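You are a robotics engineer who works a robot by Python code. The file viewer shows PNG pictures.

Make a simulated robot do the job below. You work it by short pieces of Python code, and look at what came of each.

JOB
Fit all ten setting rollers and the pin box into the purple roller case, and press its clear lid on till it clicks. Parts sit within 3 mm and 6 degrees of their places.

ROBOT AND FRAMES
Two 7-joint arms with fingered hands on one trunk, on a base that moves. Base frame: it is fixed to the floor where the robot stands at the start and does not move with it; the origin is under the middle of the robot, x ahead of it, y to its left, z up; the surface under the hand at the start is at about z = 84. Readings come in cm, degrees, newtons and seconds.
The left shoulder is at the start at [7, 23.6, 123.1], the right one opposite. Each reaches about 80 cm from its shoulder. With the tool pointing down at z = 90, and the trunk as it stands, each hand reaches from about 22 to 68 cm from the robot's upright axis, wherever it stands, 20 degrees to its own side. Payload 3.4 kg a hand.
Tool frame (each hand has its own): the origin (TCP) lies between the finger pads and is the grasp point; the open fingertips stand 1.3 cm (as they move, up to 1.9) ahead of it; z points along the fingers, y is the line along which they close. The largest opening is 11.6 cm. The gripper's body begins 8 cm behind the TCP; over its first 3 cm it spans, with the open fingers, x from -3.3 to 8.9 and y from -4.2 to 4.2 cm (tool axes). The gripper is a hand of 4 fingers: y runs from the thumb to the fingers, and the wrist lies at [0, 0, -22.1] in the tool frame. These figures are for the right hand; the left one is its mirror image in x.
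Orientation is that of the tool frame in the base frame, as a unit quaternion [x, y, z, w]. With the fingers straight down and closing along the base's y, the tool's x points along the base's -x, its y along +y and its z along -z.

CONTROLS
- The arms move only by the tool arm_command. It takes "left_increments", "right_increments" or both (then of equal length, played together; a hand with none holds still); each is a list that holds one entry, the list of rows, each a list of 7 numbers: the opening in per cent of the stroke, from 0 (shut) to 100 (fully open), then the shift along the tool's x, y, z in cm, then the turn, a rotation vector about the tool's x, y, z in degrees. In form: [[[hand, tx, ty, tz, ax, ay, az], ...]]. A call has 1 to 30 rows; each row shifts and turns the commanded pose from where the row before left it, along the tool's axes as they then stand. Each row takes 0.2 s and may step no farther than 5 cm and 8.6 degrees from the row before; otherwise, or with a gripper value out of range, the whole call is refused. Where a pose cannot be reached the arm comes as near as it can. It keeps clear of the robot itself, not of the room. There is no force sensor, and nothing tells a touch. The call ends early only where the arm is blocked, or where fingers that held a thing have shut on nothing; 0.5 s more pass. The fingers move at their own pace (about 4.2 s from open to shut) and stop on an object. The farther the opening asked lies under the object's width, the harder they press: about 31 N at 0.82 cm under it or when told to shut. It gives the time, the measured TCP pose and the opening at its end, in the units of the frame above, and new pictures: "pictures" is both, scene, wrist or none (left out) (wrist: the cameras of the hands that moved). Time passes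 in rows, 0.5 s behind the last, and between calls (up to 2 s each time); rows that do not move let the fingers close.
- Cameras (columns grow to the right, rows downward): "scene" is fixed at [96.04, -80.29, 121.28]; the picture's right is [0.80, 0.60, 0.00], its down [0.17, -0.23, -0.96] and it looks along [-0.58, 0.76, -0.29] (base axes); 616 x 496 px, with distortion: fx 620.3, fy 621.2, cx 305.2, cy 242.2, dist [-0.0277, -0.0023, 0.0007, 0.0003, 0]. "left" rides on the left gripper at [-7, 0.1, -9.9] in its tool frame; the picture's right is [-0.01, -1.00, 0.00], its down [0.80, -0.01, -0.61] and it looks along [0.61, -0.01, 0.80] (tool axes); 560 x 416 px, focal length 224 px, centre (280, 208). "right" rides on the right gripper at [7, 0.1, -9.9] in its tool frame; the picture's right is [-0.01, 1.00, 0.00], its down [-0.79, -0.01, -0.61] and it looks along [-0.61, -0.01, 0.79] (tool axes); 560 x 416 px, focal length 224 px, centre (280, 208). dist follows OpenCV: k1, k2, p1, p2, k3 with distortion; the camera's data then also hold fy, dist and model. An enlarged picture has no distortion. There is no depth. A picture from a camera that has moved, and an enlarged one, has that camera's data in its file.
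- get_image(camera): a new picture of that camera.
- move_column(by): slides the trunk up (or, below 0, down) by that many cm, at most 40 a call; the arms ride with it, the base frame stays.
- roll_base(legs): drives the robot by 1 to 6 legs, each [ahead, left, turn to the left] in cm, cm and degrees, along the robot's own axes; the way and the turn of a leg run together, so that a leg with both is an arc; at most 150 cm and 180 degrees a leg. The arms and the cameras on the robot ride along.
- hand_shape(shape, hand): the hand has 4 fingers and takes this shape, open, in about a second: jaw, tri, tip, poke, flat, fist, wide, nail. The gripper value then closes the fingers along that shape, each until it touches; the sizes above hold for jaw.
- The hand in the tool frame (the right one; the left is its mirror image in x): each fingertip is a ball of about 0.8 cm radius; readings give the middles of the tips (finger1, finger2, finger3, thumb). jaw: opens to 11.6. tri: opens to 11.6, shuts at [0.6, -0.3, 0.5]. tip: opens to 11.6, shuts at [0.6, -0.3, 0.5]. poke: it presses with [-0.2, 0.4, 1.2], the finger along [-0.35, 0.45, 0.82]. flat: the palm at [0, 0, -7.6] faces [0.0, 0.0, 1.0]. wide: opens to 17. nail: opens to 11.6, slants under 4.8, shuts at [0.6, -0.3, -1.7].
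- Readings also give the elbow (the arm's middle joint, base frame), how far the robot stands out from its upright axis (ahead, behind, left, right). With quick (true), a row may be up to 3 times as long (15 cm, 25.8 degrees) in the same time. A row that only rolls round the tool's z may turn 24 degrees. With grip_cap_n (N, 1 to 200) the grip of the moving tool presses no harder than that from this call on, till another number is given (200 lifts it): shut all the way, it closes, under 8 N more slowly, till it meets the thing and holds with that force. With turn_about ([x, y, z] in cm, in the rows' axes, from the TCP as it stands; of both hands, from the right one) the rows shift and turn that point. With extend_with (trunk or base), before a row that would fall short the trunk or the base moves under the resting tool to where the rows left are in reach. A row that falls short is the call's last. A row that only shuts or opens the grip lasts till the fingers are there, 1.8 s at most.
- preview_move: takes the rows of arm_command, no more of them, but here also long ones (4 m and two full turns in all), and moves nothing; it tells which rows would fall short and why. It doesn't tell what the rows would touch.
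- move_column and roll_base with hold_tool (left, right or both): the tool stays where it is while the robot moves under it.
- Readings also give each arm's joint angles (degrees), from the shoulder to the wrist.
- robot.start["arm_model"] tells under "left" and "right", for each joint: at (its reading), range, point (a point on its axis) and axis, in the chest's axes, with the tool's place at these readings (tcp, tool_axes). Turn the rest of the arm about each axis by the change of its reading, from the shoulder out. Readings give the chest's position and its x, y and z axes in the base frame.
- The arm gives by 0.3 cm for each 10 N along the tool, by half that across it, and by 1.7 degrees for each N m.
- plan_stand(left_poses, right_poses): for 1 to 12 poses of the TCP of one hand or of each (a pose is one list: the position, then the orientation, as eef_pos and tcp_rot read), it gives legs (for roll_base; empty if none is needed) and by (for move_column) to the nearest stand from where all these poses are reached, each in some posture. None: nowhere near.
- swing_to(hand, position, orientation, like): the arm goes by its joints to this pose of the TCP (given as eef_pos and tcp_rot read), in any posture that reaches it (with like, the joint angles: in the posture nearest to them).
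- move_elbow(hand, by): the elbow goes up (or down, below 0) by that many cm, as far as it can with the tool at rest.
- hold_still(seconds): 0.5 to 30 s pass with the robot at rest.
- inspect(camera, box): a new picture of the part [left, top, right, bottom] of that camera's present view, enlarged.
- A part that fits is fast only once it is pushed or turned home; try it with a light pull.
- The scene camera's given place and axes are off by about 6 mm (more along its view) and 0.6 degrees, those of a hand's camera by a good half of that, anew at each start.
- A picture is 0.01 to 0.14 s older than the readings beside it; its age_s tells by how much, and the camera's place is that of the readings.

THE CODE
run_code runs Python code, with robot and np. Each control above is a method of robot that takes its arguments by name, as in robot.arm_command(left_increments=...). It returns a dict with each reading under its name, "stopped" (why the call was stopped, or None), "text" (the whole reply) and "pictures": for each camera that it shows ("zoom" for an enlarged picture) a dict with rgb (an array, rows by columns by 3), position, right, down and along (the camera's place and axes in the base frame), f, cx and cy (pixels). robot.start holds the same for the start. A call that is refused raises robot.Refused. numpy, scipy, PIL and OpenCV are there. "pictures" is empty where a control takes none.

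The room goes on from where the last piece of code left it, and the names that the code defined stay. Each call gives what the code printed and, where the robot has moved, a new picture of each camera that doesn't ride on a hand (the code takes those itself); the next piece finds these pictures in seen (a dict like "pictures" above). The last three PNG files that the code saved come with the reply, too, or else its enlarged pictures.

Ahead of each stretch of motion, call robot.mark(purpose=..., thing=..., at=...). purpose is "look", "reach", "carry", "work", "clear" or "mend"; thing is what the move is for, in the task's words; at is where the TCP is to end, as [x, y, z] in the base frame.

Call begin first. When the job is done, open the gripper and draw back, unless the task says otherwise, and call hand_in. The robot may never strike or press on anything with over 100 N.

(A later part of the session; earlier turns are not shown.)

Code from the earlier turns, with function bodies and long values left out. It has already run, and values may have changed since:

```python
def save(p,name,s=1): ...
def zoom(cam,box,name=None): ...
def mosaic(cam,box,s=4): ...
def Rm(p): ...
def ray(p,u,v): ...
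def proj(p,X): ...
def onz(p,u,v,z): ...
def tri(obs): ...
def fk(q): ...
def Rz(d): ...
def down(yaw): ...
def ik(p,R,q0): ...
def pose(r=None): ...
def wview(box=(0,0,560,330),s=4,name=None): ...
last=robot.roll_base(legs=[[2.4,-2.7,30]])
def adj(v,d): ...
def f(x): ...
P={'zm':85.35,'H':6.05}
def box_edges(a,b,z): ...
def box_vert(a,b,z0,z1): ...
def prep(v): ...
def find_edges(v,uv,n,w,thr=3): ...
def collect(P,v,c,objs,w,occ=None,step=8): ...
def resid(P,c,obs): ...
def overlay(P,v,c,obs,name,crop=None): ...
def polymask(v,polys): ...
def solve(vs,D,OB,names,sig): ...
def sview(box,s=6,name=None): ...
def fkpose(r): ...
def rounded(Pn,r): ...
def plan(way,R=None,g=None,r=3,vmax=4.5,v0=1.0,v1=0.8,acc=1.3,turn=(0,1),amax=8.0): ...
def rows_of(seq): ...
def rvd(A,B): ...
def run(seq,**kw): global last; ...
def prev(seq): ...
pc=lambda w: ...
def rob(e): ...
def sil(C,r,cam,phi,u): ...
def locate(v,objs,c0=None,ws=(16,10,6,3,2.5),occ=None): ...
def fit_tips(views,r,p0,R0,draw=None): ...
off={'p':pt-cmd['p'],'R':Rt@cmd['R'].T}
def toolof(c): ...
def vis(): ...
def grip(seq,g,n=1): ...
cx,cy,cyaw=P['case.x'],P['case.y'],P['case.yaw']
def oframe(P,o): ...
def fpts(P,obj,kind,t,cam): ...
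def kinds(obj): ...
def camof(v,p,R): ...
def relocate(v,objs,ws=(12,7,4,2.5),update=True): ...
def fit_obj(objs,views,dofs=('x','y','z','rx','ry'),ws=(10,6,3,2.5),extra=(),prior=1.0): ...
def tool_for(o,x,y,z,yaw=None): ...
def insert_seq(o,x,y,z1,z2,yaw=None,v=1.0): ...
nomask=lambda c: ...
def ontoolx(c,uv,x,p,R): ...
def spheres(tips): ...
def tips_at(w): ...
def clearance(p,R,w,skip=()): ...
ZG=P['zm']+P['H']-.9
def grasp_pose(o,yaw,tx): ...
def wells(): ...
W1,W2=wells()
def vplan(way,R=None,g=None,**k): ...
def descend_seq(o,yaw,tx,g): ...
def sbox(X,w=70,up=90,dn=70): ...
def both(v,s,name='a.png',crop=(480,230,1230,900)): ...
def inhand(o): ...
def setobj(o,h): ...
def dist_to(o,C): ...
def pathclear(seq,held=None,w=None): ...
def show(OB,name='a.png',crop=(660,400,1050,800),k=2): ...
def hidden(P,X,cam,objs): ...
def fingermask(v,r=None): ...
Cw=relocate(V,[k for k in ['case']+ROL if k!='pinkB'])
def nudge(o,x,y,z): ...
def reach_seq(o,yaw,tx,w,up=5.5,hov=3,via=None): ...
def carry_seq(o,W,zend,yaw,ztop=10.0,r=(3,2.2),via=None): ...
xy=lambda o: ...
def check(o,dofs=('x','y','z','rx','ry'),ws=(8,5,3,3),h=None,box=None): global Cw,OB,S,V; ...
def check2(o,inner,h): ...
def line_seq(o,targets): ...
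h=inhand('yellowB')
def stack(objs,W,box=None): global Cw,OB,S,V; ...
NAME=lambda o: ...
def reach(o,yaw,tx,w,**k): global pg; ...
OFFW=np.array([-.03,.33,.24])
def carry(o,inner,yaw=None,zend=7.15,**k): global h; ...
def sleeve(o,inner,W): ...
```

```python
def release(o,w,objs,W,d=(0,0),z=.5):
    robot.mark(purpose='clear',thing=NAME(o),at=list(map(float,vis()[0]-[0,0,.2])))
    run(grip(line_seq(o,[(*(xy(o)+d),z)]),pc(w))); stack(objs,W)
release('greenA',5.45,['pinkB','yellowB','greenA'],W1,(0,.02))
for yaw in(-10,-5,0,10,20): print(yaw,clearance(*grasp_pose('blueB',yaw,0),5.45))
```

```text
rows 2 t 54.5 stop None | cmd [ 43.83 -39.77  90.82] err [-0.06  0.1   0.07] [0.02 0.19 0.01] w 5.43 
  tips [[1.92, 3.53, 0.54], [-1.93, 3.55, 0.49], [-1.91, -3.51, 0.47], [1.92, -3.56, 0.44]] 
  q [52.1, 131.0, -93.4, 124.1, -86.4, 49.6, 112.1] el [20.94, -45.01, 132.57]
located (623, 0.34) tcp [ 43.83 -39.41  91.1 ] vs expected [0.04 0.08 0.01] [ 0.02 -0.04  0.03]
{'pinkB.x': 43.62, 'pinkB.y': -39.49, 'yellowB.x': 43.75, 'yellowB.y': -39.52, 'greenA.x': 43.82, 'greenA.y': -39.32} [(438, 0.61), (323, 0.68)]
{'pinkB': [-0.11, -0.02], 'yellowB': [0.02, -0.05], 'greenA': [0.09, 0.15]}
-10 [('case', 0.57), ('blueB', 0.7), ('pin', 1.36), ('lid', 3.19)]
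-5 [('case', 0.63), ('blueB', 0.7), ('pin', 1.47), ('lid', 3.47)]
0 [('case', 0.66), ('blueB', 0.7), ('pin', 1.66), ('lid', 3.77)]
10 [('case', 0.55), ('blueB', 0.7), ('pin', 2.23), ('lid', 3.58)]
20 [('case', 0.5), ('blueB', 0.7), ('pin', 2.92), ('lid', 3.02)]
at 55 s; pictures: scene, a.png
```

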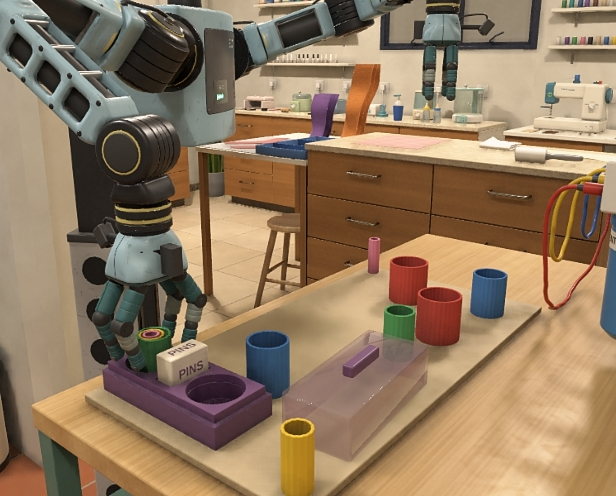

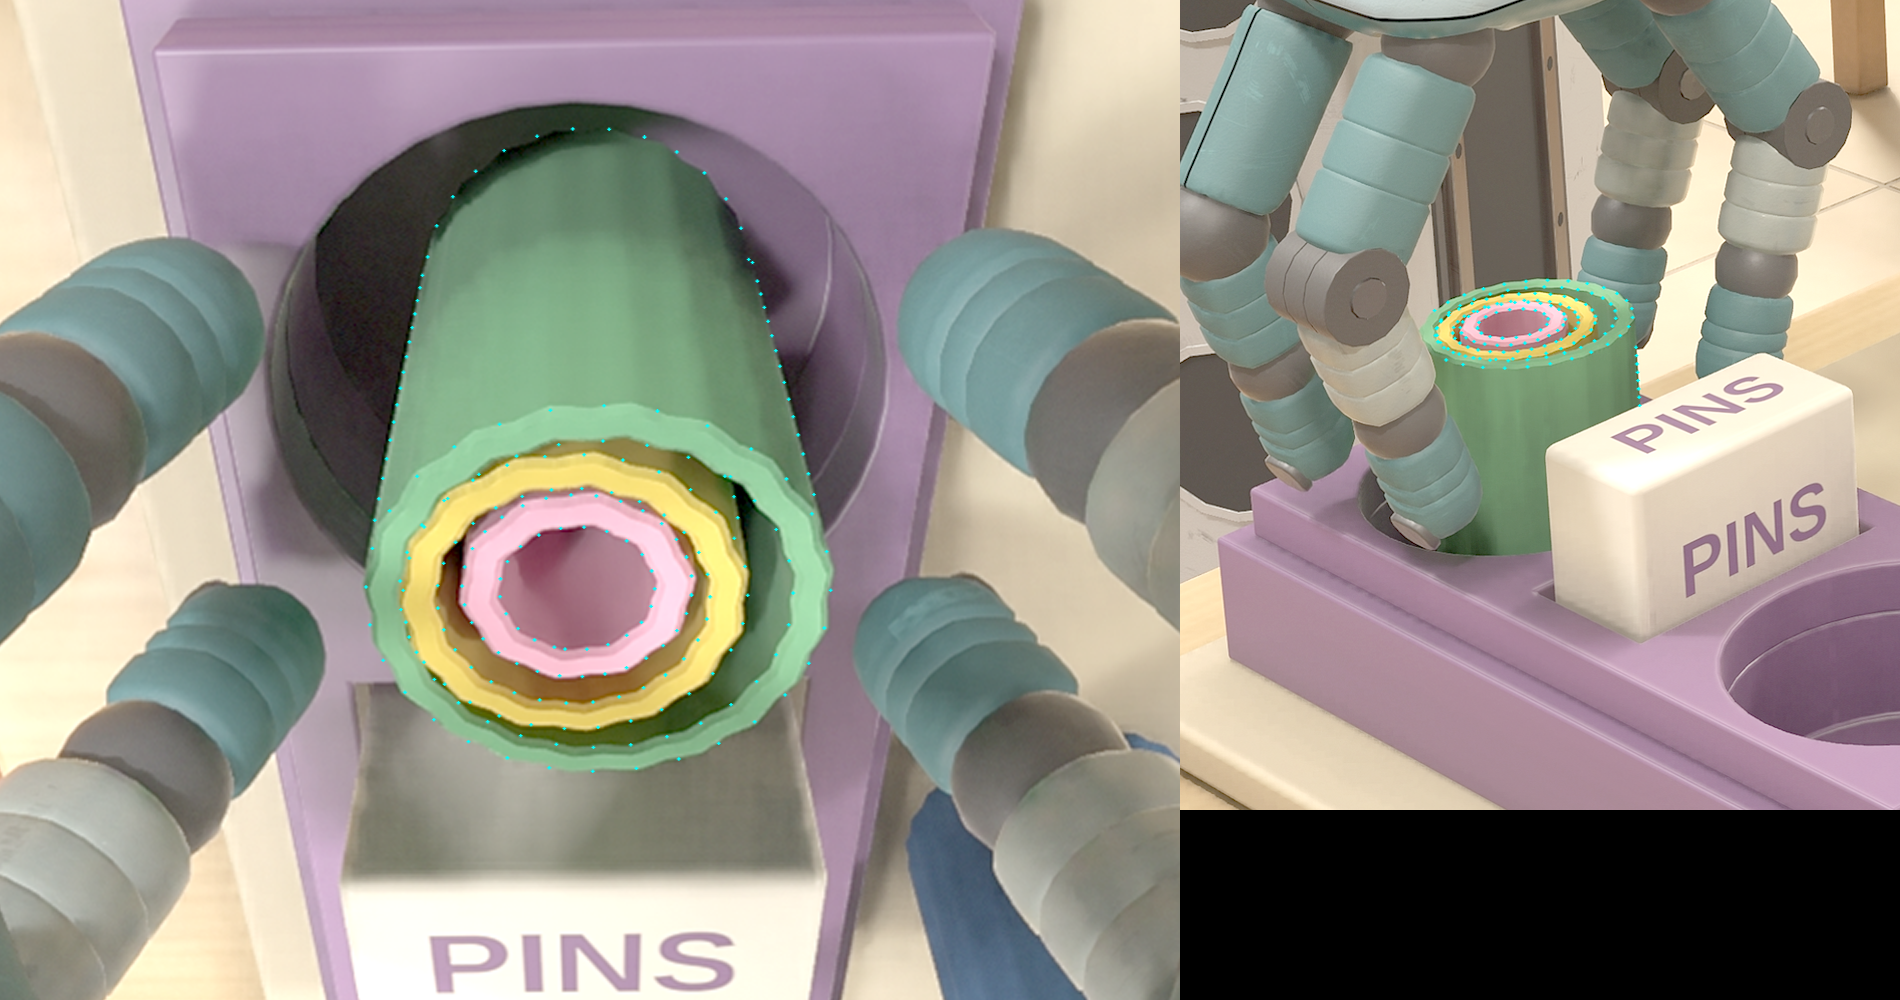

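```python
def pick(o,yaw,tx,cap,g=0):
    hh=inhand(o); assert np.linalg.norm(hh[0][:2]-[tx,0])<.5 and Cw['fit'][1]<.8
    run(descend_seq(o,yaw,tx,g),grip_cap_n=cap); check(o)
reach('blueB',0,0,5.45,up=4.5); pick('blueB',0,0,4)
```

```text
['greenA 1.1', 'greenA 1.2', 'greenA 2.1', 'greenA 2.2', 'pin 2.4', 'blueB 2.4', 'blueB 1.8', 'blueB 1.4'] [('case', 0.66), ('blueB', 0.7), ('pin', 1.66), ('lid', 3.77)]
every row is in reach
right fingertips at the last pose, as now bent (base frame): [[52.3, -28.5, 90.0], [56.1, -28.4, 90.0], [56.1, -35.5, 90.0], [52.3, -35.6, 90.0]]
rows 8 t 56.6 stop None | cmd [ 54.36 -32.1   93.45] err [-0.21  0.12  0.12] [-0.09  0.14 -0.06] w 5.47 
  tips [[1.92, 3.53, 0.54], [-1.93, 3.55, 0.49], [-1.91, -3.51, 0.47], [1.92, -3.56, 0.44]] 
  q [50.2, 111.1, -73.7, 113.9, -85.8, 64.8, 123.3] el [29.09, -44.92, 128.25]
located (511, 0.37) tcp [ 54.18 -31.81  93.65] vs expected [-0.17 -0.07 -0.09] [ 0.06 -0.07 -0.17]
{'blueB.x': 54.35, 'blueB.y': -31.73} [(190, 0.54), (189, 0.3)]
in hand [-0.16  0.07  8.19] [-0.07  0.06]
rows 5 t 59.3 stop None | cmd [ 54.52 -32.02  90.54] err [-0.26  0.2   0.02] [-0.03  0.07  0.34] w 3.1 
  tips [[1.93, 2.42, 0.5], [-1.91, 2.5, 0.53], [-1.95, -2.44, 0.51], [1.9, -2.26, 0.51]] 
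  q [48.1, 108.0, -76.0, 111.7, -87.9, 60.9, 123.6] el [30.23, -44.49, 127.51]
located (456, 0.32) tcp [ 54.37 -31.73  90.81] vs expected [0.02 0.   0.08] [ 0.05 -0.01  0.36]
{'blueB.x': 54.41, 'blueB.y': -31.65, 'blueB.z': 0.03, 'blueB.rx': 0.01, 'blueB.ry': -0.15} [(153, 0.76), (154, 0.43)]
in hand [-0.04  0.07  5.32] [0.14 0.04]
at 59 s; pictures: scene, a.png
```

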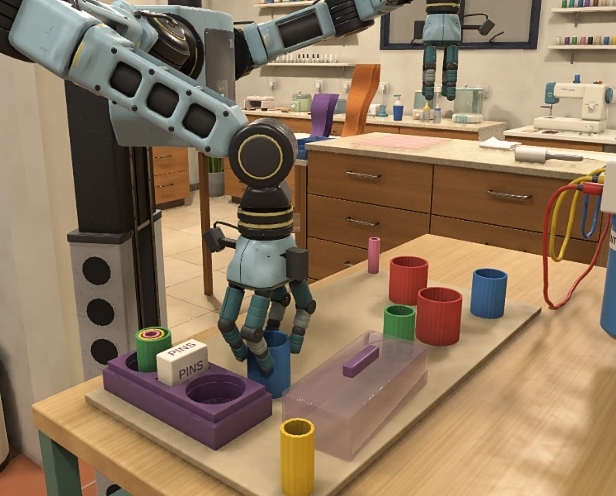

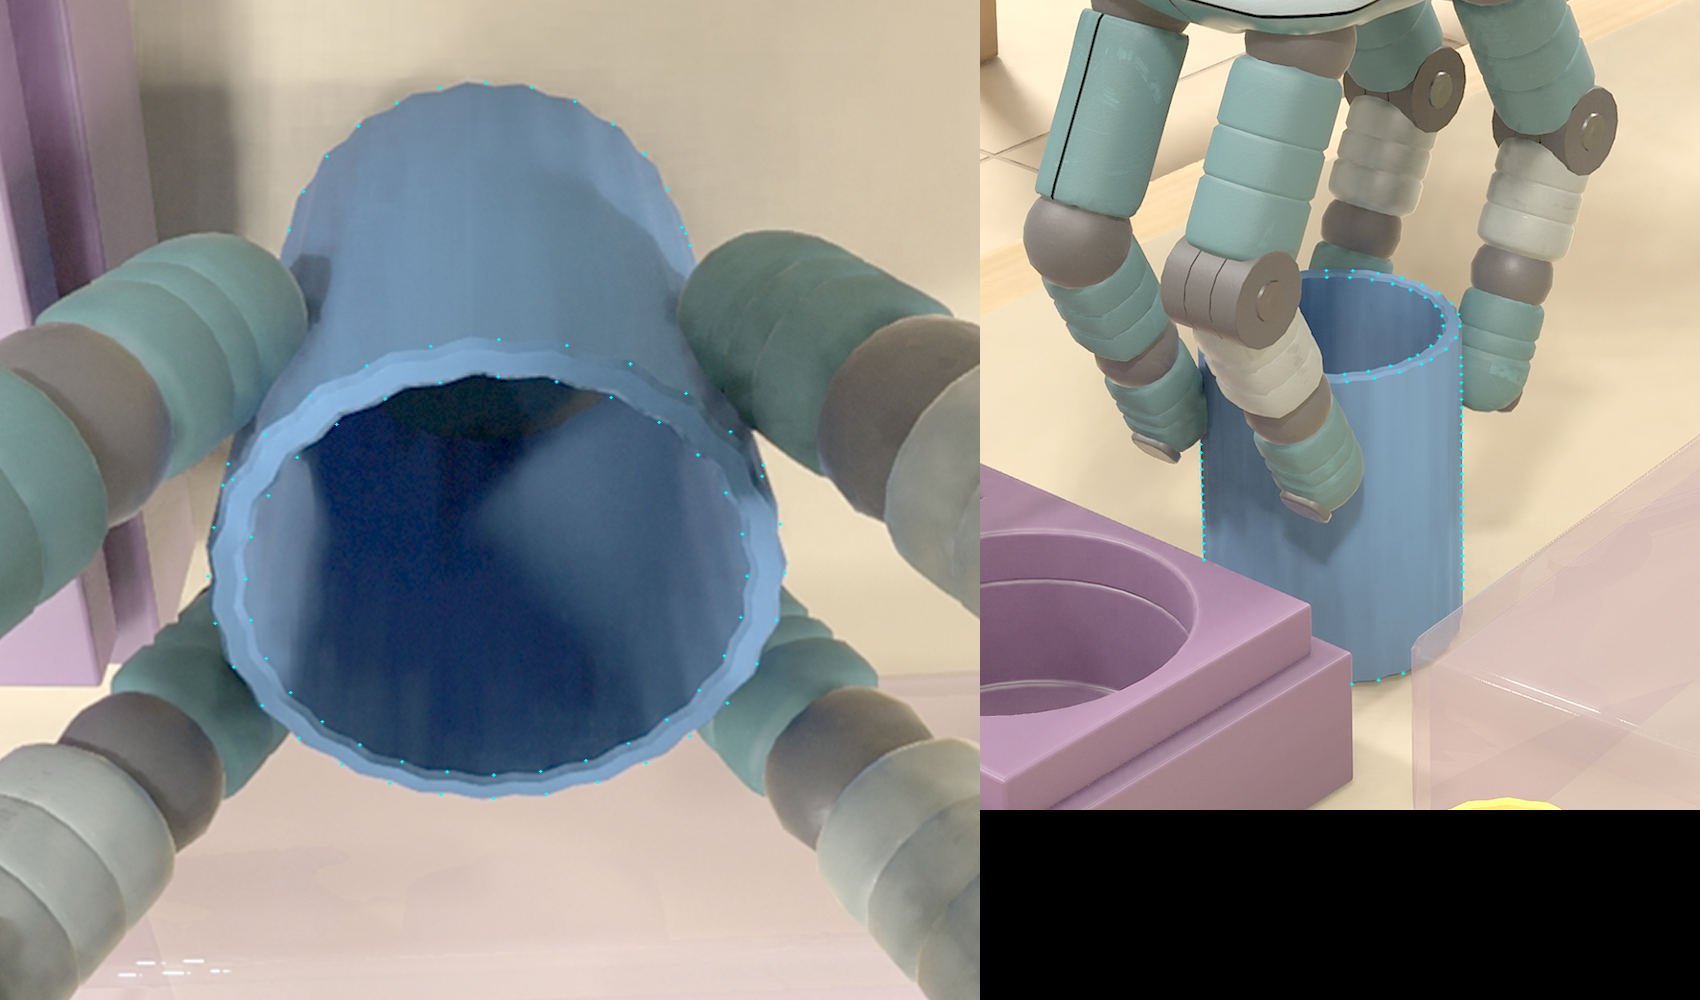

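```python
def sleeve(o,inner,W):
    assert np.linalg.norm(xy(o)-xy(inner))<.35 and Cw['fit'][1]<.8 and np.hypot(P[o+'.rx'],P[o+'.ry'])<1.5 and P[o+'.z']>6.85
    h=inhand(o); a=xy(inner); a=a+.12*(xy(o)-a); z=P[o+'.z']
    run(line_seq(o,[(*a,max(z-.15,6.9)),(*a,6.62),(*a,6.2)])); check2(o,inner,h); h2=inhand(o)
    assert abs(h2[0][2]-h[0][2])<.1 and P[o+'.z']<6.4 and np.linalg.norm(xy(o)-xy(inner))<.22,'caught'
    a=xy(inner); u=W[:2]-a; d=np.linalg.norm(u); u/=d; b=W[:2]
    prof=[(.3,5.4),(.8,4.5),(1,3.8),(1,3.2),(1,2.3),(1,1.4),(1,.85),(1,.68)] if o.startswith('red') else [(0,5.4),(.1,4.2),(.25,3.0),(.45,1.9),(.75,1.15),(1,.78),(1,.68)]
    run(line_seq(o,[(*(a+k*(b-a)),z) for k,z in prof]))
    if d>.19: P[inner+'.x'],P[inner+'.y']=W[:2]-.19*u
    check2(o,inner,h2); print('off well',xy(o)-W[:2],xy(inner)-W[:2])
OFFW=np.array([-.04,.30,.22])
carry('blueB','greenA',r=(3.5,2.0)); sleeve('blueB','greenA',W1)
```

```text
['case 1.9', 'pin 2.9', 'lid 4.1', 'pin 4.5', 'pin 3.8', 'greenA 3.5', 'pinkB 3.3', 'yellowB 2.3', 'greenA 1.2', 'greenA 0.8', 'greenA 0.7']
every row is in reach
right fingertips at the last pose, as 
rows 11 t 61.9 stop None | cmd [ 43.81 -39.69  97.7 ] err [-0.19  0.26  0.08] [0.03 0.52 0.16] w 3.09 
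  tips [[1.93, 2.42, 0.5], [-1.91, 2.5, 0.53], [-1.95, -2.44, 0.51], [1.9, -2.26, 0.51]] 
  q [58.4, 139.2, -84.8, 127.6, -79.9, 63.5, 107.9] el [16.53, -44.19, 132.94]
located (696, 0.39) tcp [ 43.72 -39.2   97.9 ] vs expected [ 0.06  0.19 -0.08] [ 0.07  0.35 -0.09]
{'blueB.x': 43.7, 'blueB.y': -39.1, 'blueB.z': 7.16, 'blueB.rx': 0.21, 'blueB.ry': 0.3} [(149, 0.83), (193, 0.45)]
in hand [-0.01  0.09  5.29] [ 0.04 -0.14]
{'greenA.x': 43.84, 'greenA.y': -39.32} [(62, 0.78), (96, 0.45)]
held - inner [-0.13  0.21]
rows 3 t 62.9 stop None | cmd [ 43.93 -39.87  96.75] err [-0.25  0.06  0.19] [0.03 0.52 0.16] w 3.09 
  tips [[1.93, 2.42, 0.5], [-1.91, 2.5, 0.53], [-1.95, -2.44, 0.51], [1.9, -2.26, 0.51]] 
  q [58.1, 138.2, -86.2, 126.6, -80.7, 62.1, 107.8] el [17.25, -44.67, 133.18]
located (697, 0.42) tcp [ 43.9  -39.52  97.02] vs expected [ 0.06 -0.13  0.08] [-0.05  0.03  0.  ]
{'blueB.x': 43.88, 'blueB.y': -39.43, 'blueB.z': 6.28, 'blueB.rx': 0.13, 'blueB.ry': 0.34} [(149, 0.81), (193, 0.48)]
in hand [-0.01  0.08  5.29] [ 0.04 -0.11]
{'greenA.x': 43.84, 'greenA.y': -39.31} [(68, 0.81), (44, 0.27)]
held - inner [ 0.04 -0.11]
rows 7 t 64.8 stop None | cmd [ 43.79 -39.92  91.15] err [-0.13  0.13  0.12] [0.03 0.52 0.16] w 3.09 
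  tips [[1.93, 2.42, 0.5], [-1.91, 2.5, 0.53], [-1.95, -2.44, 0.51], [1.9, -2.26, 0.51]] 
  q [57.2, 131.8, -95.4, 124.1, -87.6, 53.3, 111.2] el [19.54, -45.5, 131.46]
located (830, 0.48) tcp [ 43.67 -39.56  91.4 ] vs expected [-0.08 -0.   -0.03] [-0.01 -0.   -0.04]
{'blueB.x': 43.66, 'blueB.y': -39.49, 'blueB.z': 0.63, 'blueB.rx': 0.01, 'blueB.ry': 0.38} [(136, 0.77), (104, 0.45)]
in hand [-0.02  0.06  5.31] [-0.01 -0.  ]
{'greenA.x': 43.8, 'greenA.y': -39.35} [(131, 0.58), (83, 0.79)]
held - inner [-0.14 -0.14]
off well [-0.07 -0.02] [0.07 0.12]
at 65 s; pictures: scene, a.png
```

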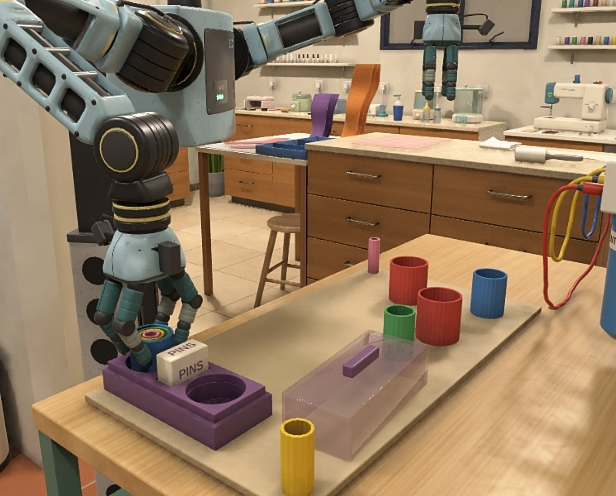

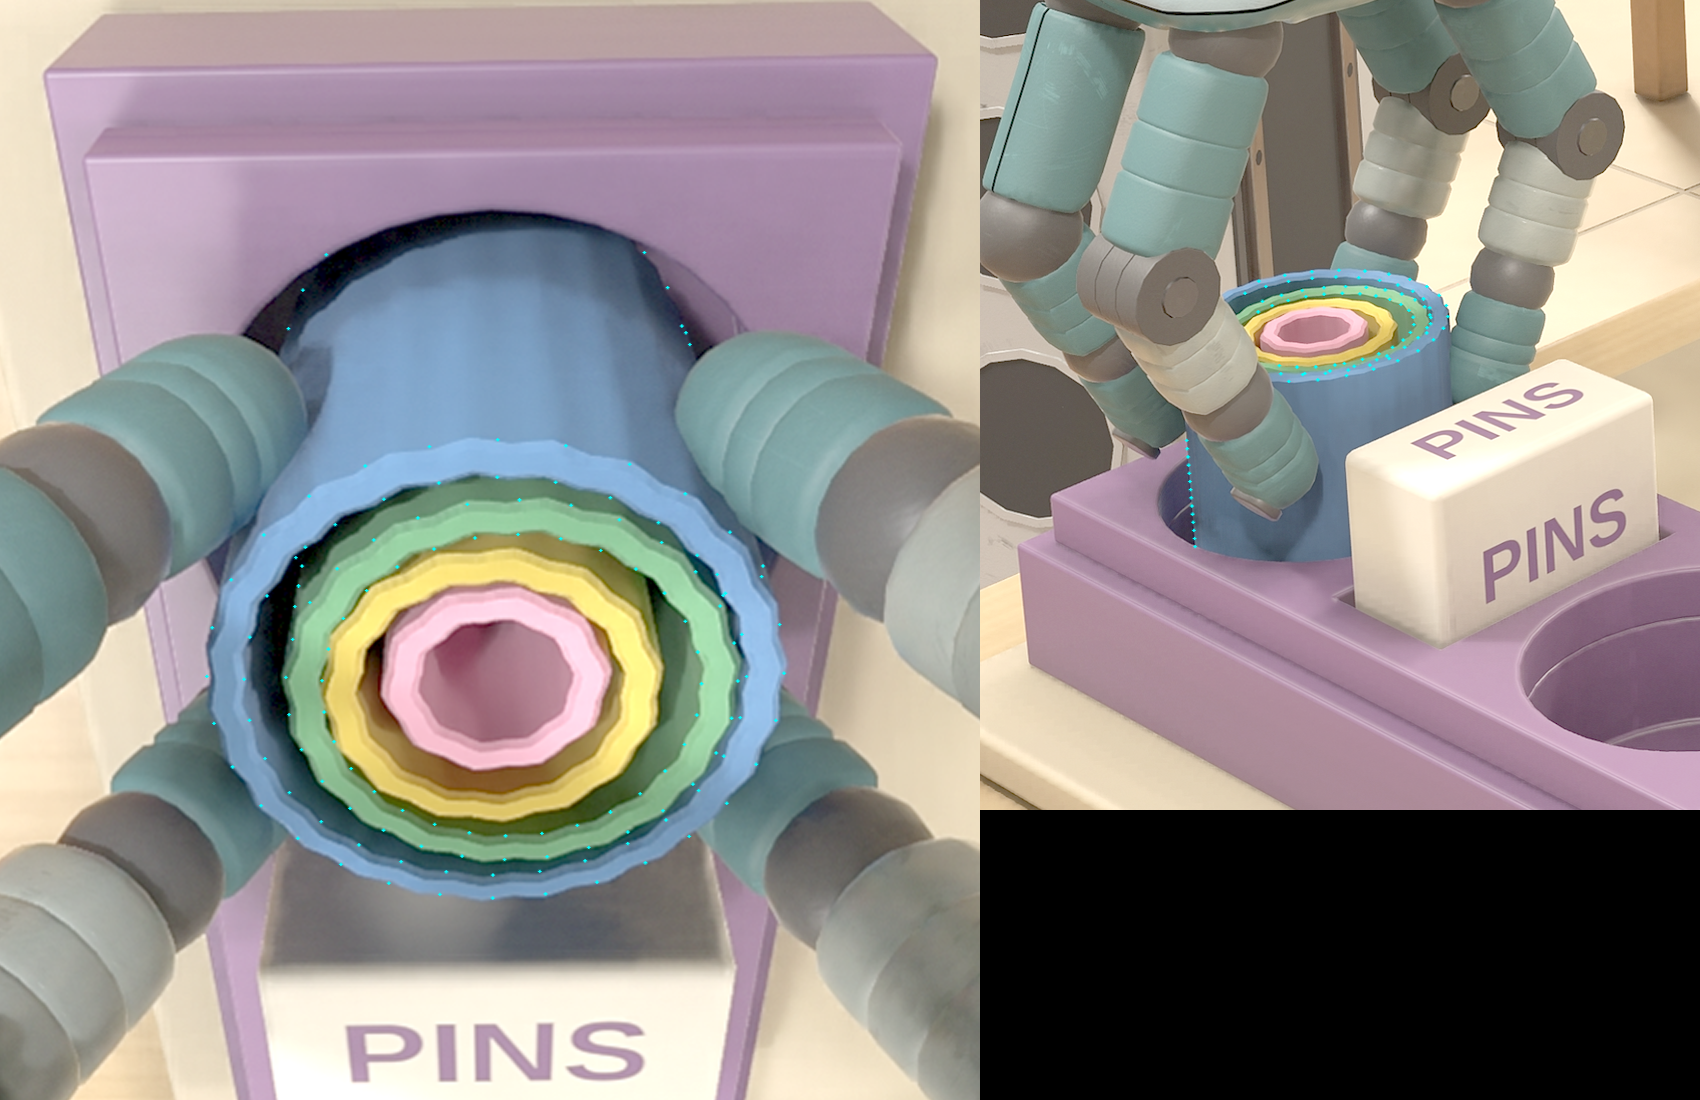

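```python
release('blueB',6.4,['pinkB','yellowB','greenA','blueB'],W1,(0.02,0))
for yaw in(-15,-10,-5,0,10,20,30,40,50): print(yaw,clearance(*grasp_pose('redB',yaw,0),6.4))
```

```text
rows 2 t 66.0 stop None | cmd [ 43.81 -39.92  91.01] err [-0.25  0.09  0.1 ] [0.03 0.52 0.16] w 6.49 
  tips [[1.89, 4.02, 0.54], [-1.88, 3.99, 0.47], [-1.91, -3.98, 0.45], [1.88, -4.04, 0.55]] 
  q [57.2, 131.7, -95.5, 124.0, -87.7, 53.2, 111.3] el [19.54, -45.5, 131.46]
located (604, 0.31) tcp [ 43.63 -39.56  91.29] vs expected [-0.06 -0.    0.03] [ 0.01 -0.04  0.01]
{'pinkB.x': 43.63, 'pinkB.y': -39.49, 'yellowB.x': 43.75, 'yellowB.y': -39.53, 'greenA.x': 43.78, 'greenA.y': -39.36, 'blueB.x': 43.63, 'blueB.y': -39.49} [(551, 0.7), (430, 0.68)]
{'pinkB': [-0.11, -0.02], 'yellowB': [0.02, -0.06], 'greenA': [0.05, 0.11], 'blueB': [-0.1, -0.02]}
-15 [('redB', 0.63), ('greenB', 1.27), ('blueA', 4.74), ('redA', 6.98)]
-10 [('redB', 0.63), ('greenB', 1.46), ('blueA', 4.96), ('redA', 6.65)]
-5 [('redB', 0.63), ('greenB', 1.18), ('blueA', 4.76), ('redA', 6.36)]
0 [('redB', 0.63), ('greenB', 0.96), ('blueA', 4.59), ('redA', 6.09)]
10 [('redB', 0.63), ('greenB', 0.74), ('blueA', 4.43), ('redA', 5.7)]
20 [('redB', 0.63), ('greenB', 0.84), ('blueA', 4.49), ('redA', 5.52)]
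30 [('redB', 0.63), ('greenB', 1.24), ('blueA', 4.79), ('redA', 5.56)]
40 [('redB', 0.63), ('greenB', 1.85), ('blueA', 5.29), ('redA', 5.82)]
50 [('redB', 0.63), ('greenB', 2.59), ('redA', 5.81), ('blueA', 5.93)]
at 66 s; pictures: scene, a.png
```

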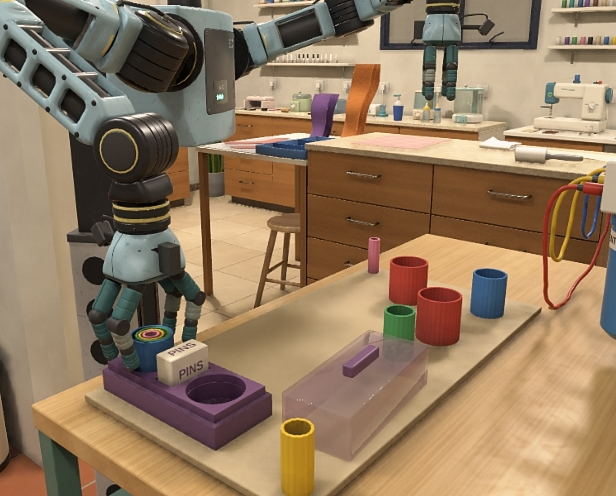

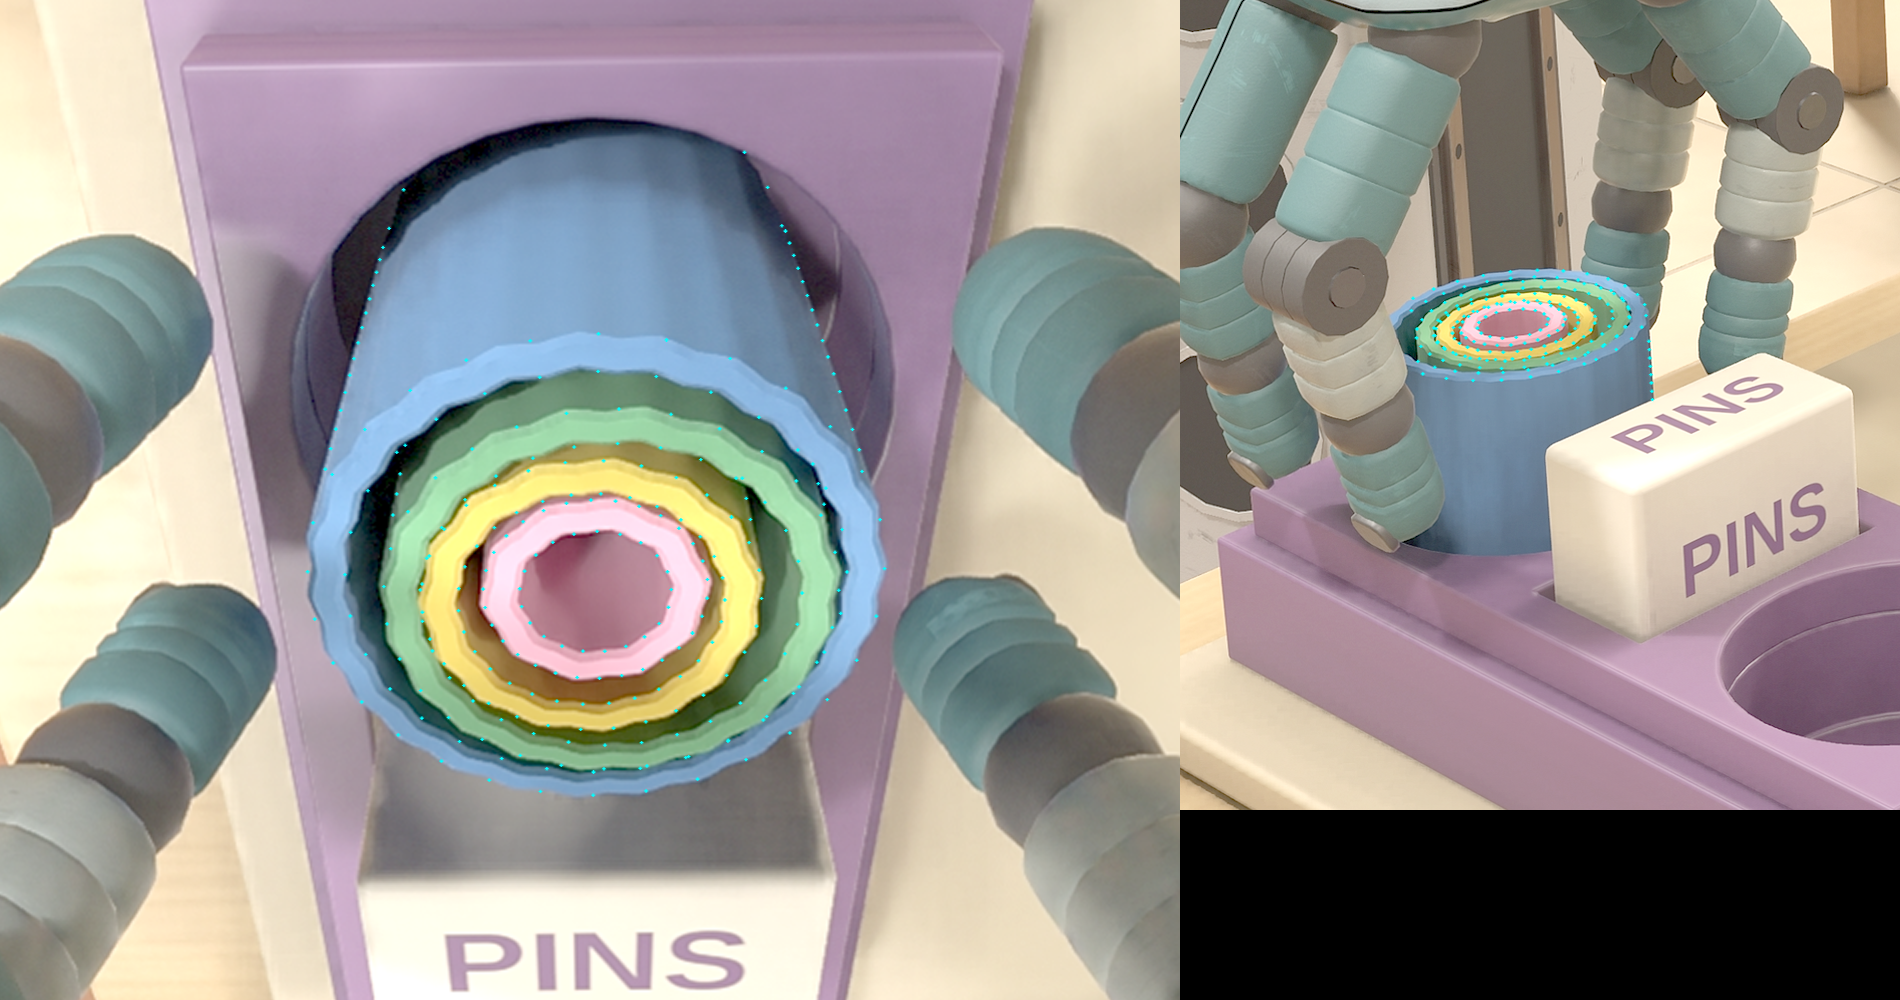

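```python
reach('redB',-3,0,6.4); pick('redB',-3,0,4.5)
```

```text
['blueB 1.1', 'blueB 1.3', 'blueB 3.1', 'pinkB 3.4', 'pin 3.9', 'pin 6.2', 'greenB 7.1', 'greenB 4.5', 'greenB 4.0', 'greenB 3.8', 'redB 3.8', 'redB 2.9', 'redB 1.8', 'redB 1.3'] [('redB', 0.63), ('greenB', 1.09), ('blueA', 4.69), ('redA', 6.25)]
every row is in reach
right fingertips at the last pose, as now bent (base frame): [[61.9, -3.0, 90.0], [65.7, -3.2, 90.0], [65.2, -11.2, 90.0], [61.4, -11.0, 90.0]]
rows 14 t 69.4 stop None | cmd [63.77 -7.24 93.46] err [-0.02  0.08  0.07] [0.04 0.51 0.38] w 6.5 
  tips [[1.89, 4.02, 0.54], [-1.88, 3.99, 0.47], [-1.91, -3.98, 0.45], [1.88, -4.04, 0.55]] 
  q [62.1, 59.3, -65.5, 90.0, -103.9, 89.8, 149.8] el [44.33, -31.25, 116.59]
located (326, 0.33) tcp [63.68 -7.17 93.69] vs expected [ 0.08 -0.29 -0.04] [-0.   -0.01  0.23]
{'redB.x': 63.6, 'redB.y': -6.88} [(184, 0.3), (226, 0.39)]
in hand [0.09 0.28 8.24] [-0.01 -0.  ]
rows 5 t 71.9 stop None | cmd [63.7  -6.95 90.49] err [-0.1   0.22  0.05] [-0.07  0.51  0.04] w 4.39 
  tips [[1.91, 2.98, 0.55], [-1.92, 3.14, 0.49], [-1.9, -3.06, 0.56], [1.82, -2.9, 0.41]] 
  q [59.5, 57.8, -66.7, 88.2, -105.6, 86.2, 150.2] el [44.49, -30.84, 115.65]
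located (365, 0.29) tcp [63.56 -6.82 90.73] vs expected [-0.04  0.06  0.  ] [ 0.05  0.05 -0.25]
{'redB.x': 63.59, 'redB.y': -6.82, 'redB.z': 0.02, 'redB.rx': -0.24, 'redB.ry': 0.29} [(163, 0.24), (179, 0.27)]
in hand [-0.03 -0.    5.26] [-0.23  0.31]
at 72 s; pictures: scene, a.png
```

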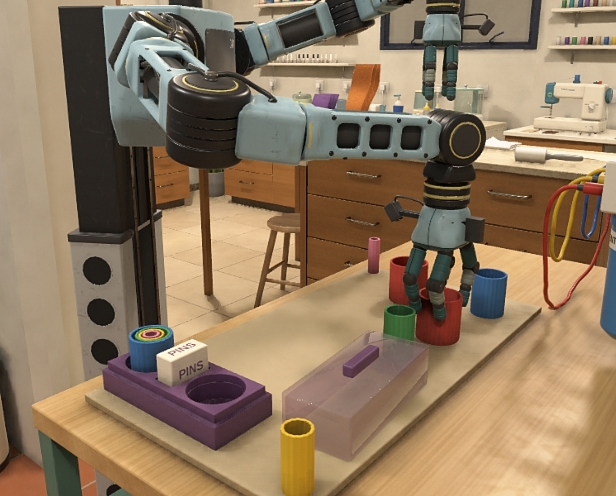

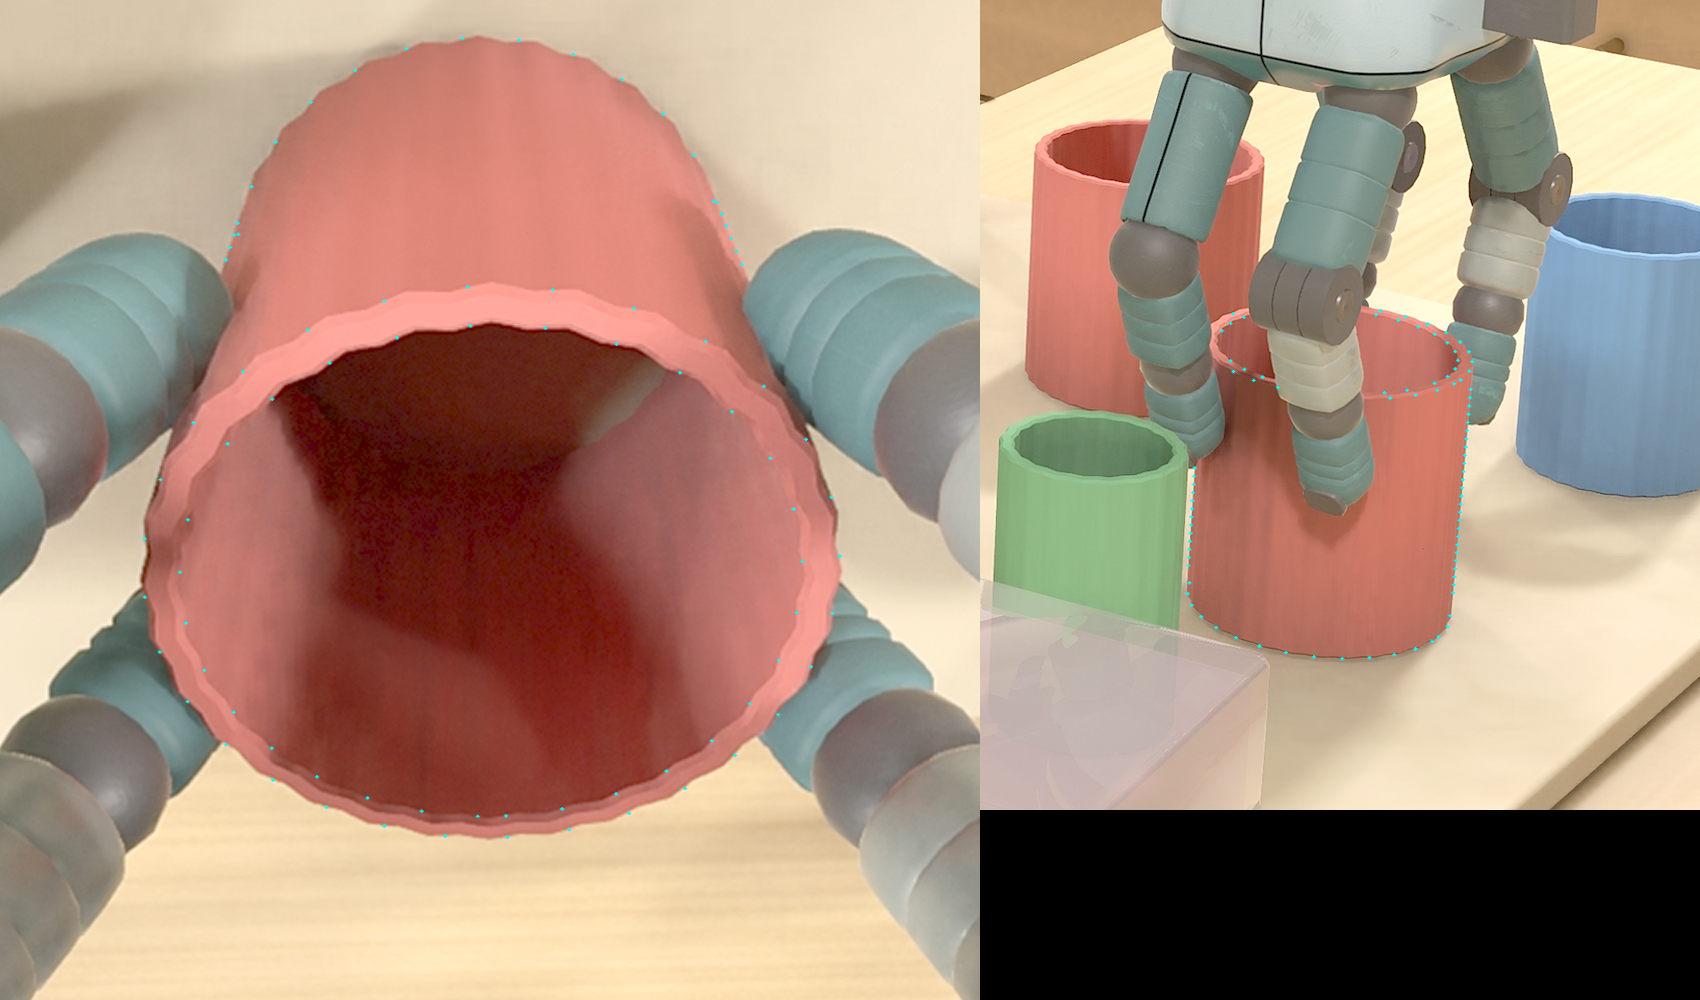

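```python
def engage(o,inner):
    assert np.linalg.norm(xy(o)-xy(inner))<.35 and Cw['fit'][1]<.8 and np.hypot(P[o+'.rx'],P[o+'.ry'])<1.5 and P[o+'.z']>6.85
    h=inhand(o); a=xy(inner)+.6*(off['p']-OFFW)[:2]; z=P[o+'.z']
    run(line_seq(o,[(*a,max(z-.15,6.9)),(*a,6.62),(*a,6.2)])); check2(o,inner,h); h2=inhand(o)
    assert abs(h2[0][2]-h[0][2])<.1 and P[o+'.z']<6.4 and np.linalg.norm(xy(o)-xy(inner))<.22,'caught'
def slide(o,inner,W):
    h2=inhand(o); a=xy(inner); u=W[:2]-a; d=np.linalg.norm(u); u/=d; b=W[:2]+[.03,0]
    prof=[(.3,5.5),(.8,4.6),(1,4.05),(1,3.85)] if o.startswith('red') else [(0,5.4),(.1,4.2),(.25,3.0),(.45,1.9),(.75,1.15),(1,.78),(1,.68)]
    run(line_seq(o,[(*(a+k*(b-a)),z) for k,z in prof]))
    if d>.19: P[inner+'.x'],P[inner+'.y']=W[:2]-.19*u
    check2(o,inner,h2); print('off well',xy(o)-W[:2],xy(inner)-W[:2])
OFFW=np.array([-.04,.32,.22])
carry('redB','blueB',r=(3,2.0)); engage('redB','blueB'); slide('redB','blueB',W1)
```

```text
['greenB 2.0', 'greenB 2.6', 'greenB 3.5', 'greenB 4.1', 'greenB 3.8', 'greenB 3.8', 'greenB 3.8', 'greenB 5.5', 'lid 7.0', 'pin 7.5', 'pin 4.8', 'greenA 3.4', 'pinkB 3.3', 'blueB 2.3', 'blueB 1.2', 'blueB 0.7', 'blueB 0.5']
every row is in reach
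right fingertips at the last pose, as 
rows 17 t 75.7 stop None | cmd [ 43.64 -39.8   97.65] err [-0.14  0.1  -0.05] [0.2  0.32 0.15] w 4.39 
  tips [[1.91, 2.98, 0.55], [-1.92, 3.14, 0.49], [-1.9, -3.06, 0.56], [1.82, -2.9, 0.41]] 
  q [63.9, 139.6, -87.1, 127.4, -82.3, 66.6, 107.5] el [15.48, -44.53, 131.58]
located (587, 0.43) tcp [ 43.65 -39.56  97.85] vs expected [ 0.14  0.12 -0.04] [ 0.18 -0.18  0.  ]
{'redB.x': 43.65, 'redB.y': -39.56, 'redB.z': 7.2, 'redB.rx': -0.12, 'redB.ry': 0.4} [(164, 0.54), (201, 0.57)]
in hand [ 0.02 -0.01  5.2 ] [-0.57  0.31]
{'blueB.x': 43.63, 'blueB.y': -39.48} [(67, 0.71), (88, 1.09)]
held - inner [ 0.02 -0.08]
rows 3 t 76.7 stop None | cmd [ 43.65 -39.77  96.65] err [-0.08 -0.04  0.13] [0.2  0.32 0.15] w 4.39 
  tips [[1.91, 2.98, 0.55], [-1.92, 3.14, 0.49], [-1.9, -3.06, 0.56], [1.82, -2.9, 0.41]] 
  q [63.5, 138.9, -88.7, 127.4, -83.4, 64.9, 108.2] el [16.05, -44.82, 131.57]
located (670, 0.42) tcp [ 43.62 -39.49  96.91] vs expected [-0.05  0.04  0.06] [-0.03  0.02 -0.07]
{'redB.x': 43.61, 'redB.y': -39.49, 'redB.z': 6.26, 'redB.rx': -0.18, 'redB.ry': 0.44} [(163, 0.46), (202, 0.66)]
in hand [ 0.02 -0.02  5.2 ] [-0.59  0.35]
{'blueB.x': 43.64, 'blueB.y': -39.49} [(65, 0.65), (42, 0.19)]
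held - inner [-0.03  0.  ]
rows 4 t 77.9 stop None | cmd [ 43.81 -39.75  94.24] err [-0.15  0.11 -0.03] [0.2  0.44 0.15] w 4.39 
  tips [[1.91, 2.98, 0.55], [-1.92, 3.14, 0.49], [-1.9, -3.06, 0.56], [1.82, -2.9, 0.41]] 
  q [62.5, 135.9, -92.4, 126.2, -86.2, 60.8, 109.7] el [17.55, -45.39, 130.92]
located (824, 0.4) tcp [ 43.8  -39.39  94.5 ] vs expected [ 0.03  0.08 -0.01] [-0.05  0.01  0.02]
{'redB.x': 43.79, 'redB.y': -39.41, 'redB.z': 3.83, 'redB.rx': -0.31, 'redB.ry': 0.51} [(163, 0.4), (179, 0.55)]
in hand [ 0.02 -0.03  5.22] [-0.64  0.43]
{'blueB.x': 43.63, 'blueB.y': -39.49} [(69, 0.63), (8, 0.05)]
held - inner [0.16 0.08]
off well [0.06 0.06] [-0.1  -0.02]
at 78 s; pictures: scene, a.png
```

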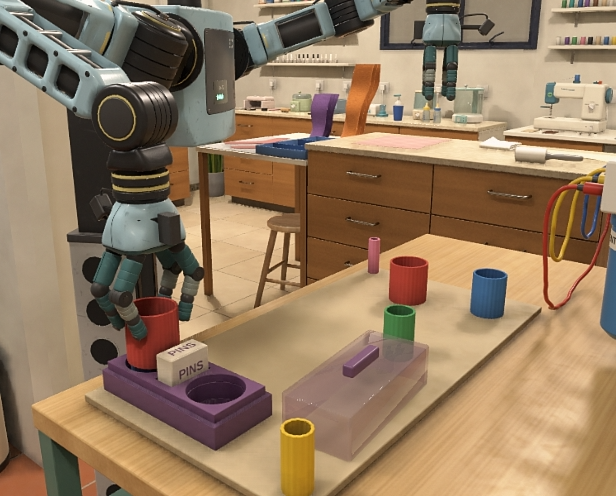

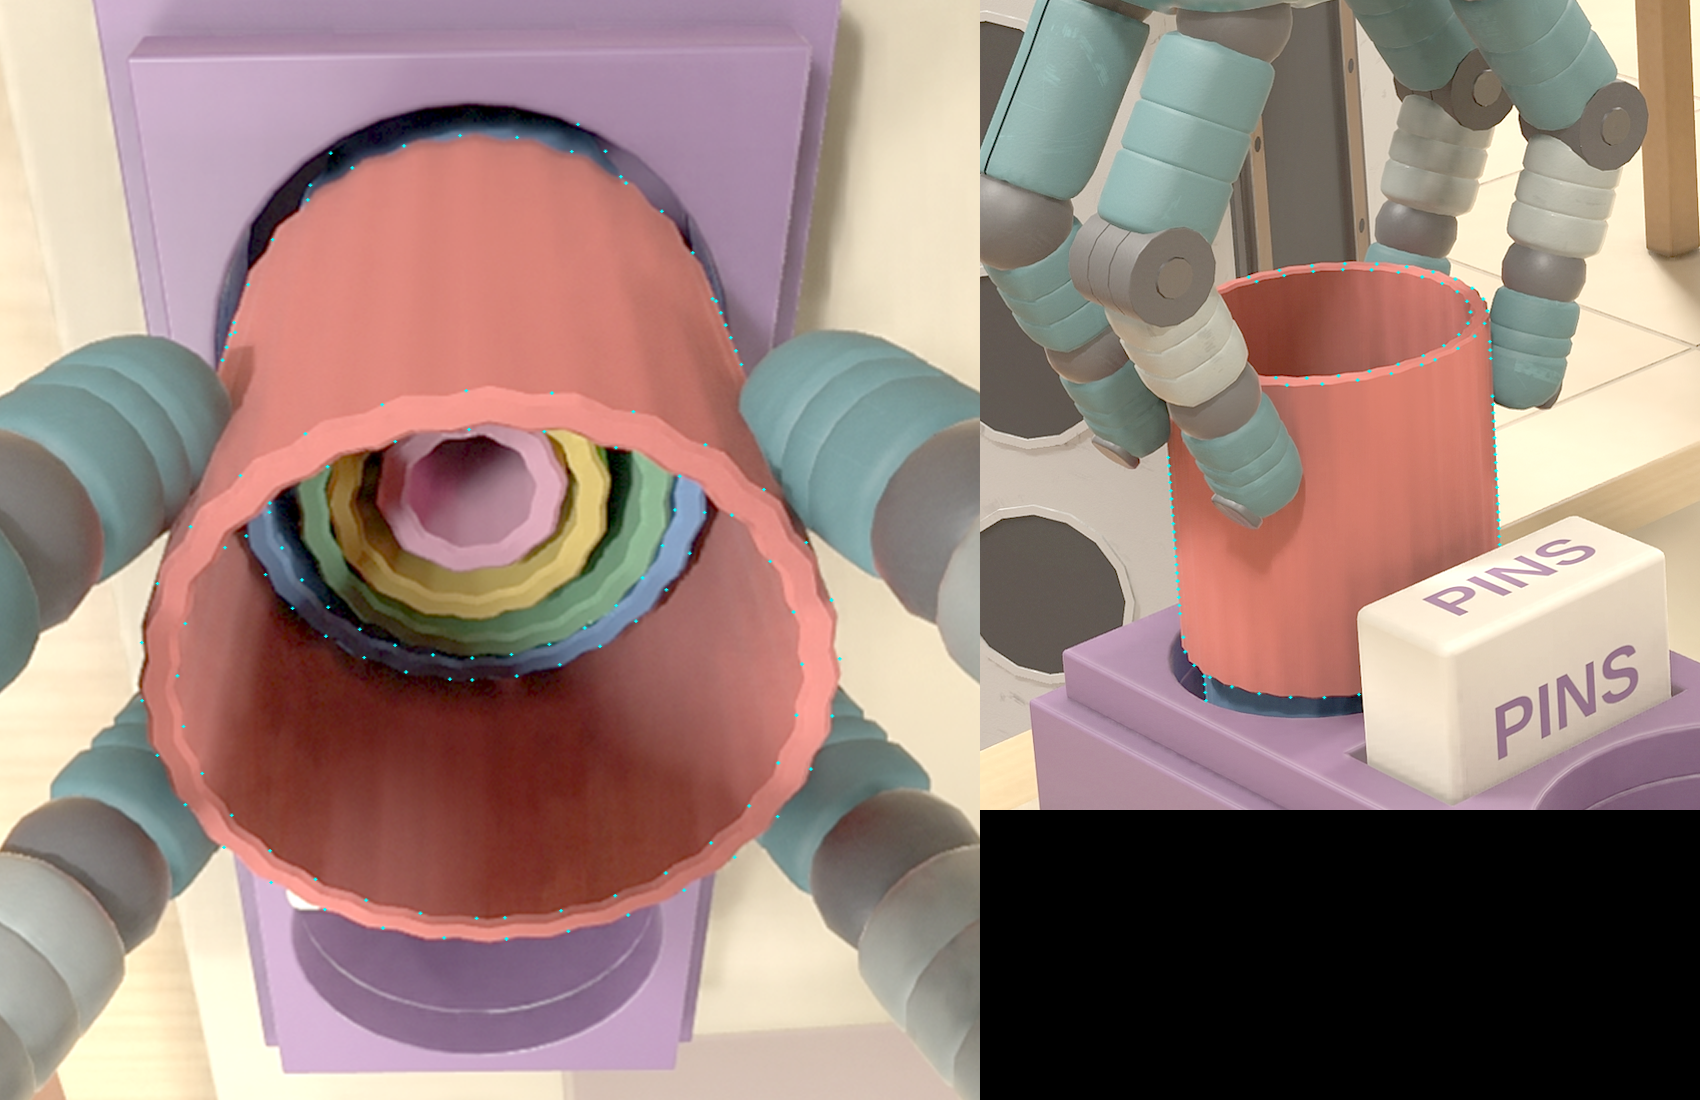

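```python
def home_red(o,inner,W):
    h=inhand(o); b=W[:2]+.3*(xy(o)-W[:2]); c=W[:2]+.1*(xy(o)-W[:2])
    run(line_seq(o,[(*b,3.65),(*b,3.2),(*c,2.3),(*c,1.4),(*c,.8),(*c,.52)])); check2(o,inner,h); print('off well',xy(o)-W[:2]); assert P[o+'.z']<.68
home_red('redB','blueB',W1)
ST1=['pinkB','yellowB','greenA','blueB','redB']
robot.mark(purpose='clear',thing='red setting roller',at=list(map(float,vis()[0]))); run(grip([],pc(6.2))); stack(ST1,W1)
print(last['left_eef_pos'],last['left_elbow'])
```

```text
rows 6 t 79.5 stop None | cmd [ 43.75 -39.81  90.93] err [-0.16  0.11  0.13] [0.2  0.44 0.15] w 4.39 
  tips [[1.91, 2.98, 0.55], [-1.92, 3.14, 0.49], [-1.9, -3.06, 0.56], [1.82, -2.9, 0.41]] 
  q [62.8, 132.1, -98.3, 124.1, -90.3, 56.0, 111.5] el [18.4, -45.73, 130.18]
located (941, 0.52) tcp [ 43.75 -39.46  91.22] vs expected [ 0.   -0.01  0.03] [-0.01  0.05 -0.01]
{'redB.x': 43.71, 'redB.y': -39.47, 'redB.z': 0.57, 'redB.rx': -0.24, 'redB.ry': 0.77} [(138, 0.48), (104, 0.58)]
in hand [ 0.05 -0.02  5.2 ] [-0.84  0.36]
{'blueB.x': 43.67, 'blueB.y': -39.5} [(125, 0.79), (82, 0.75)]
held - inner [0.04 0.02]
off well [-0.02 -0.  ]
rows 1 t 80.5 stop None | cmd [ 43.75 -39.81  90.93] err [-0.15  0.1   0.14] [0.2  0.32 0.15] w 6.21 
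  tips [[1.93, 3.89, 0.56], [-1.85, 3.83, 0.54], [-1.92, -3.87, 0.5], [1.92, -3.86, 0.44]] 
  q [62.8, 132.1, -98.2, 124.1, -90.3, 56.0, 111.6] el [18.4, -45.73, 130.18]
located (529, 0.33) tcp [ 43.76 -39.48  91.21] vs expected [ 0.01 -0.01 -0.01] [ 0.07 -0.02  0.01]
{'pinkB.x': 43.63, 'pinkB.y': -39.49, 'yellowB.x': 43.76, 'yellowB.y': -39.53, 'greenA.x': 43.78, 'greenA.y': -39.37, 'blueB.x': 43.67, 'blueB.y': -39.51, 'redB.x': 43.78, 'redB.y': -39.49} [(674, 0.55), (502, 0.8)]
{'pinkB': [-0.1, -0.02], 'yellowB': [0.03, -0.06], 'greenA': [0.05, 0.1], 'blueB': [-0.06, -0.04], 'redB': [0.05, -0.02]}
[45.23, 27.22, 116.56] [17.45, 38.68, 132.22]
at 81 s; pictures: scene, a.png
```

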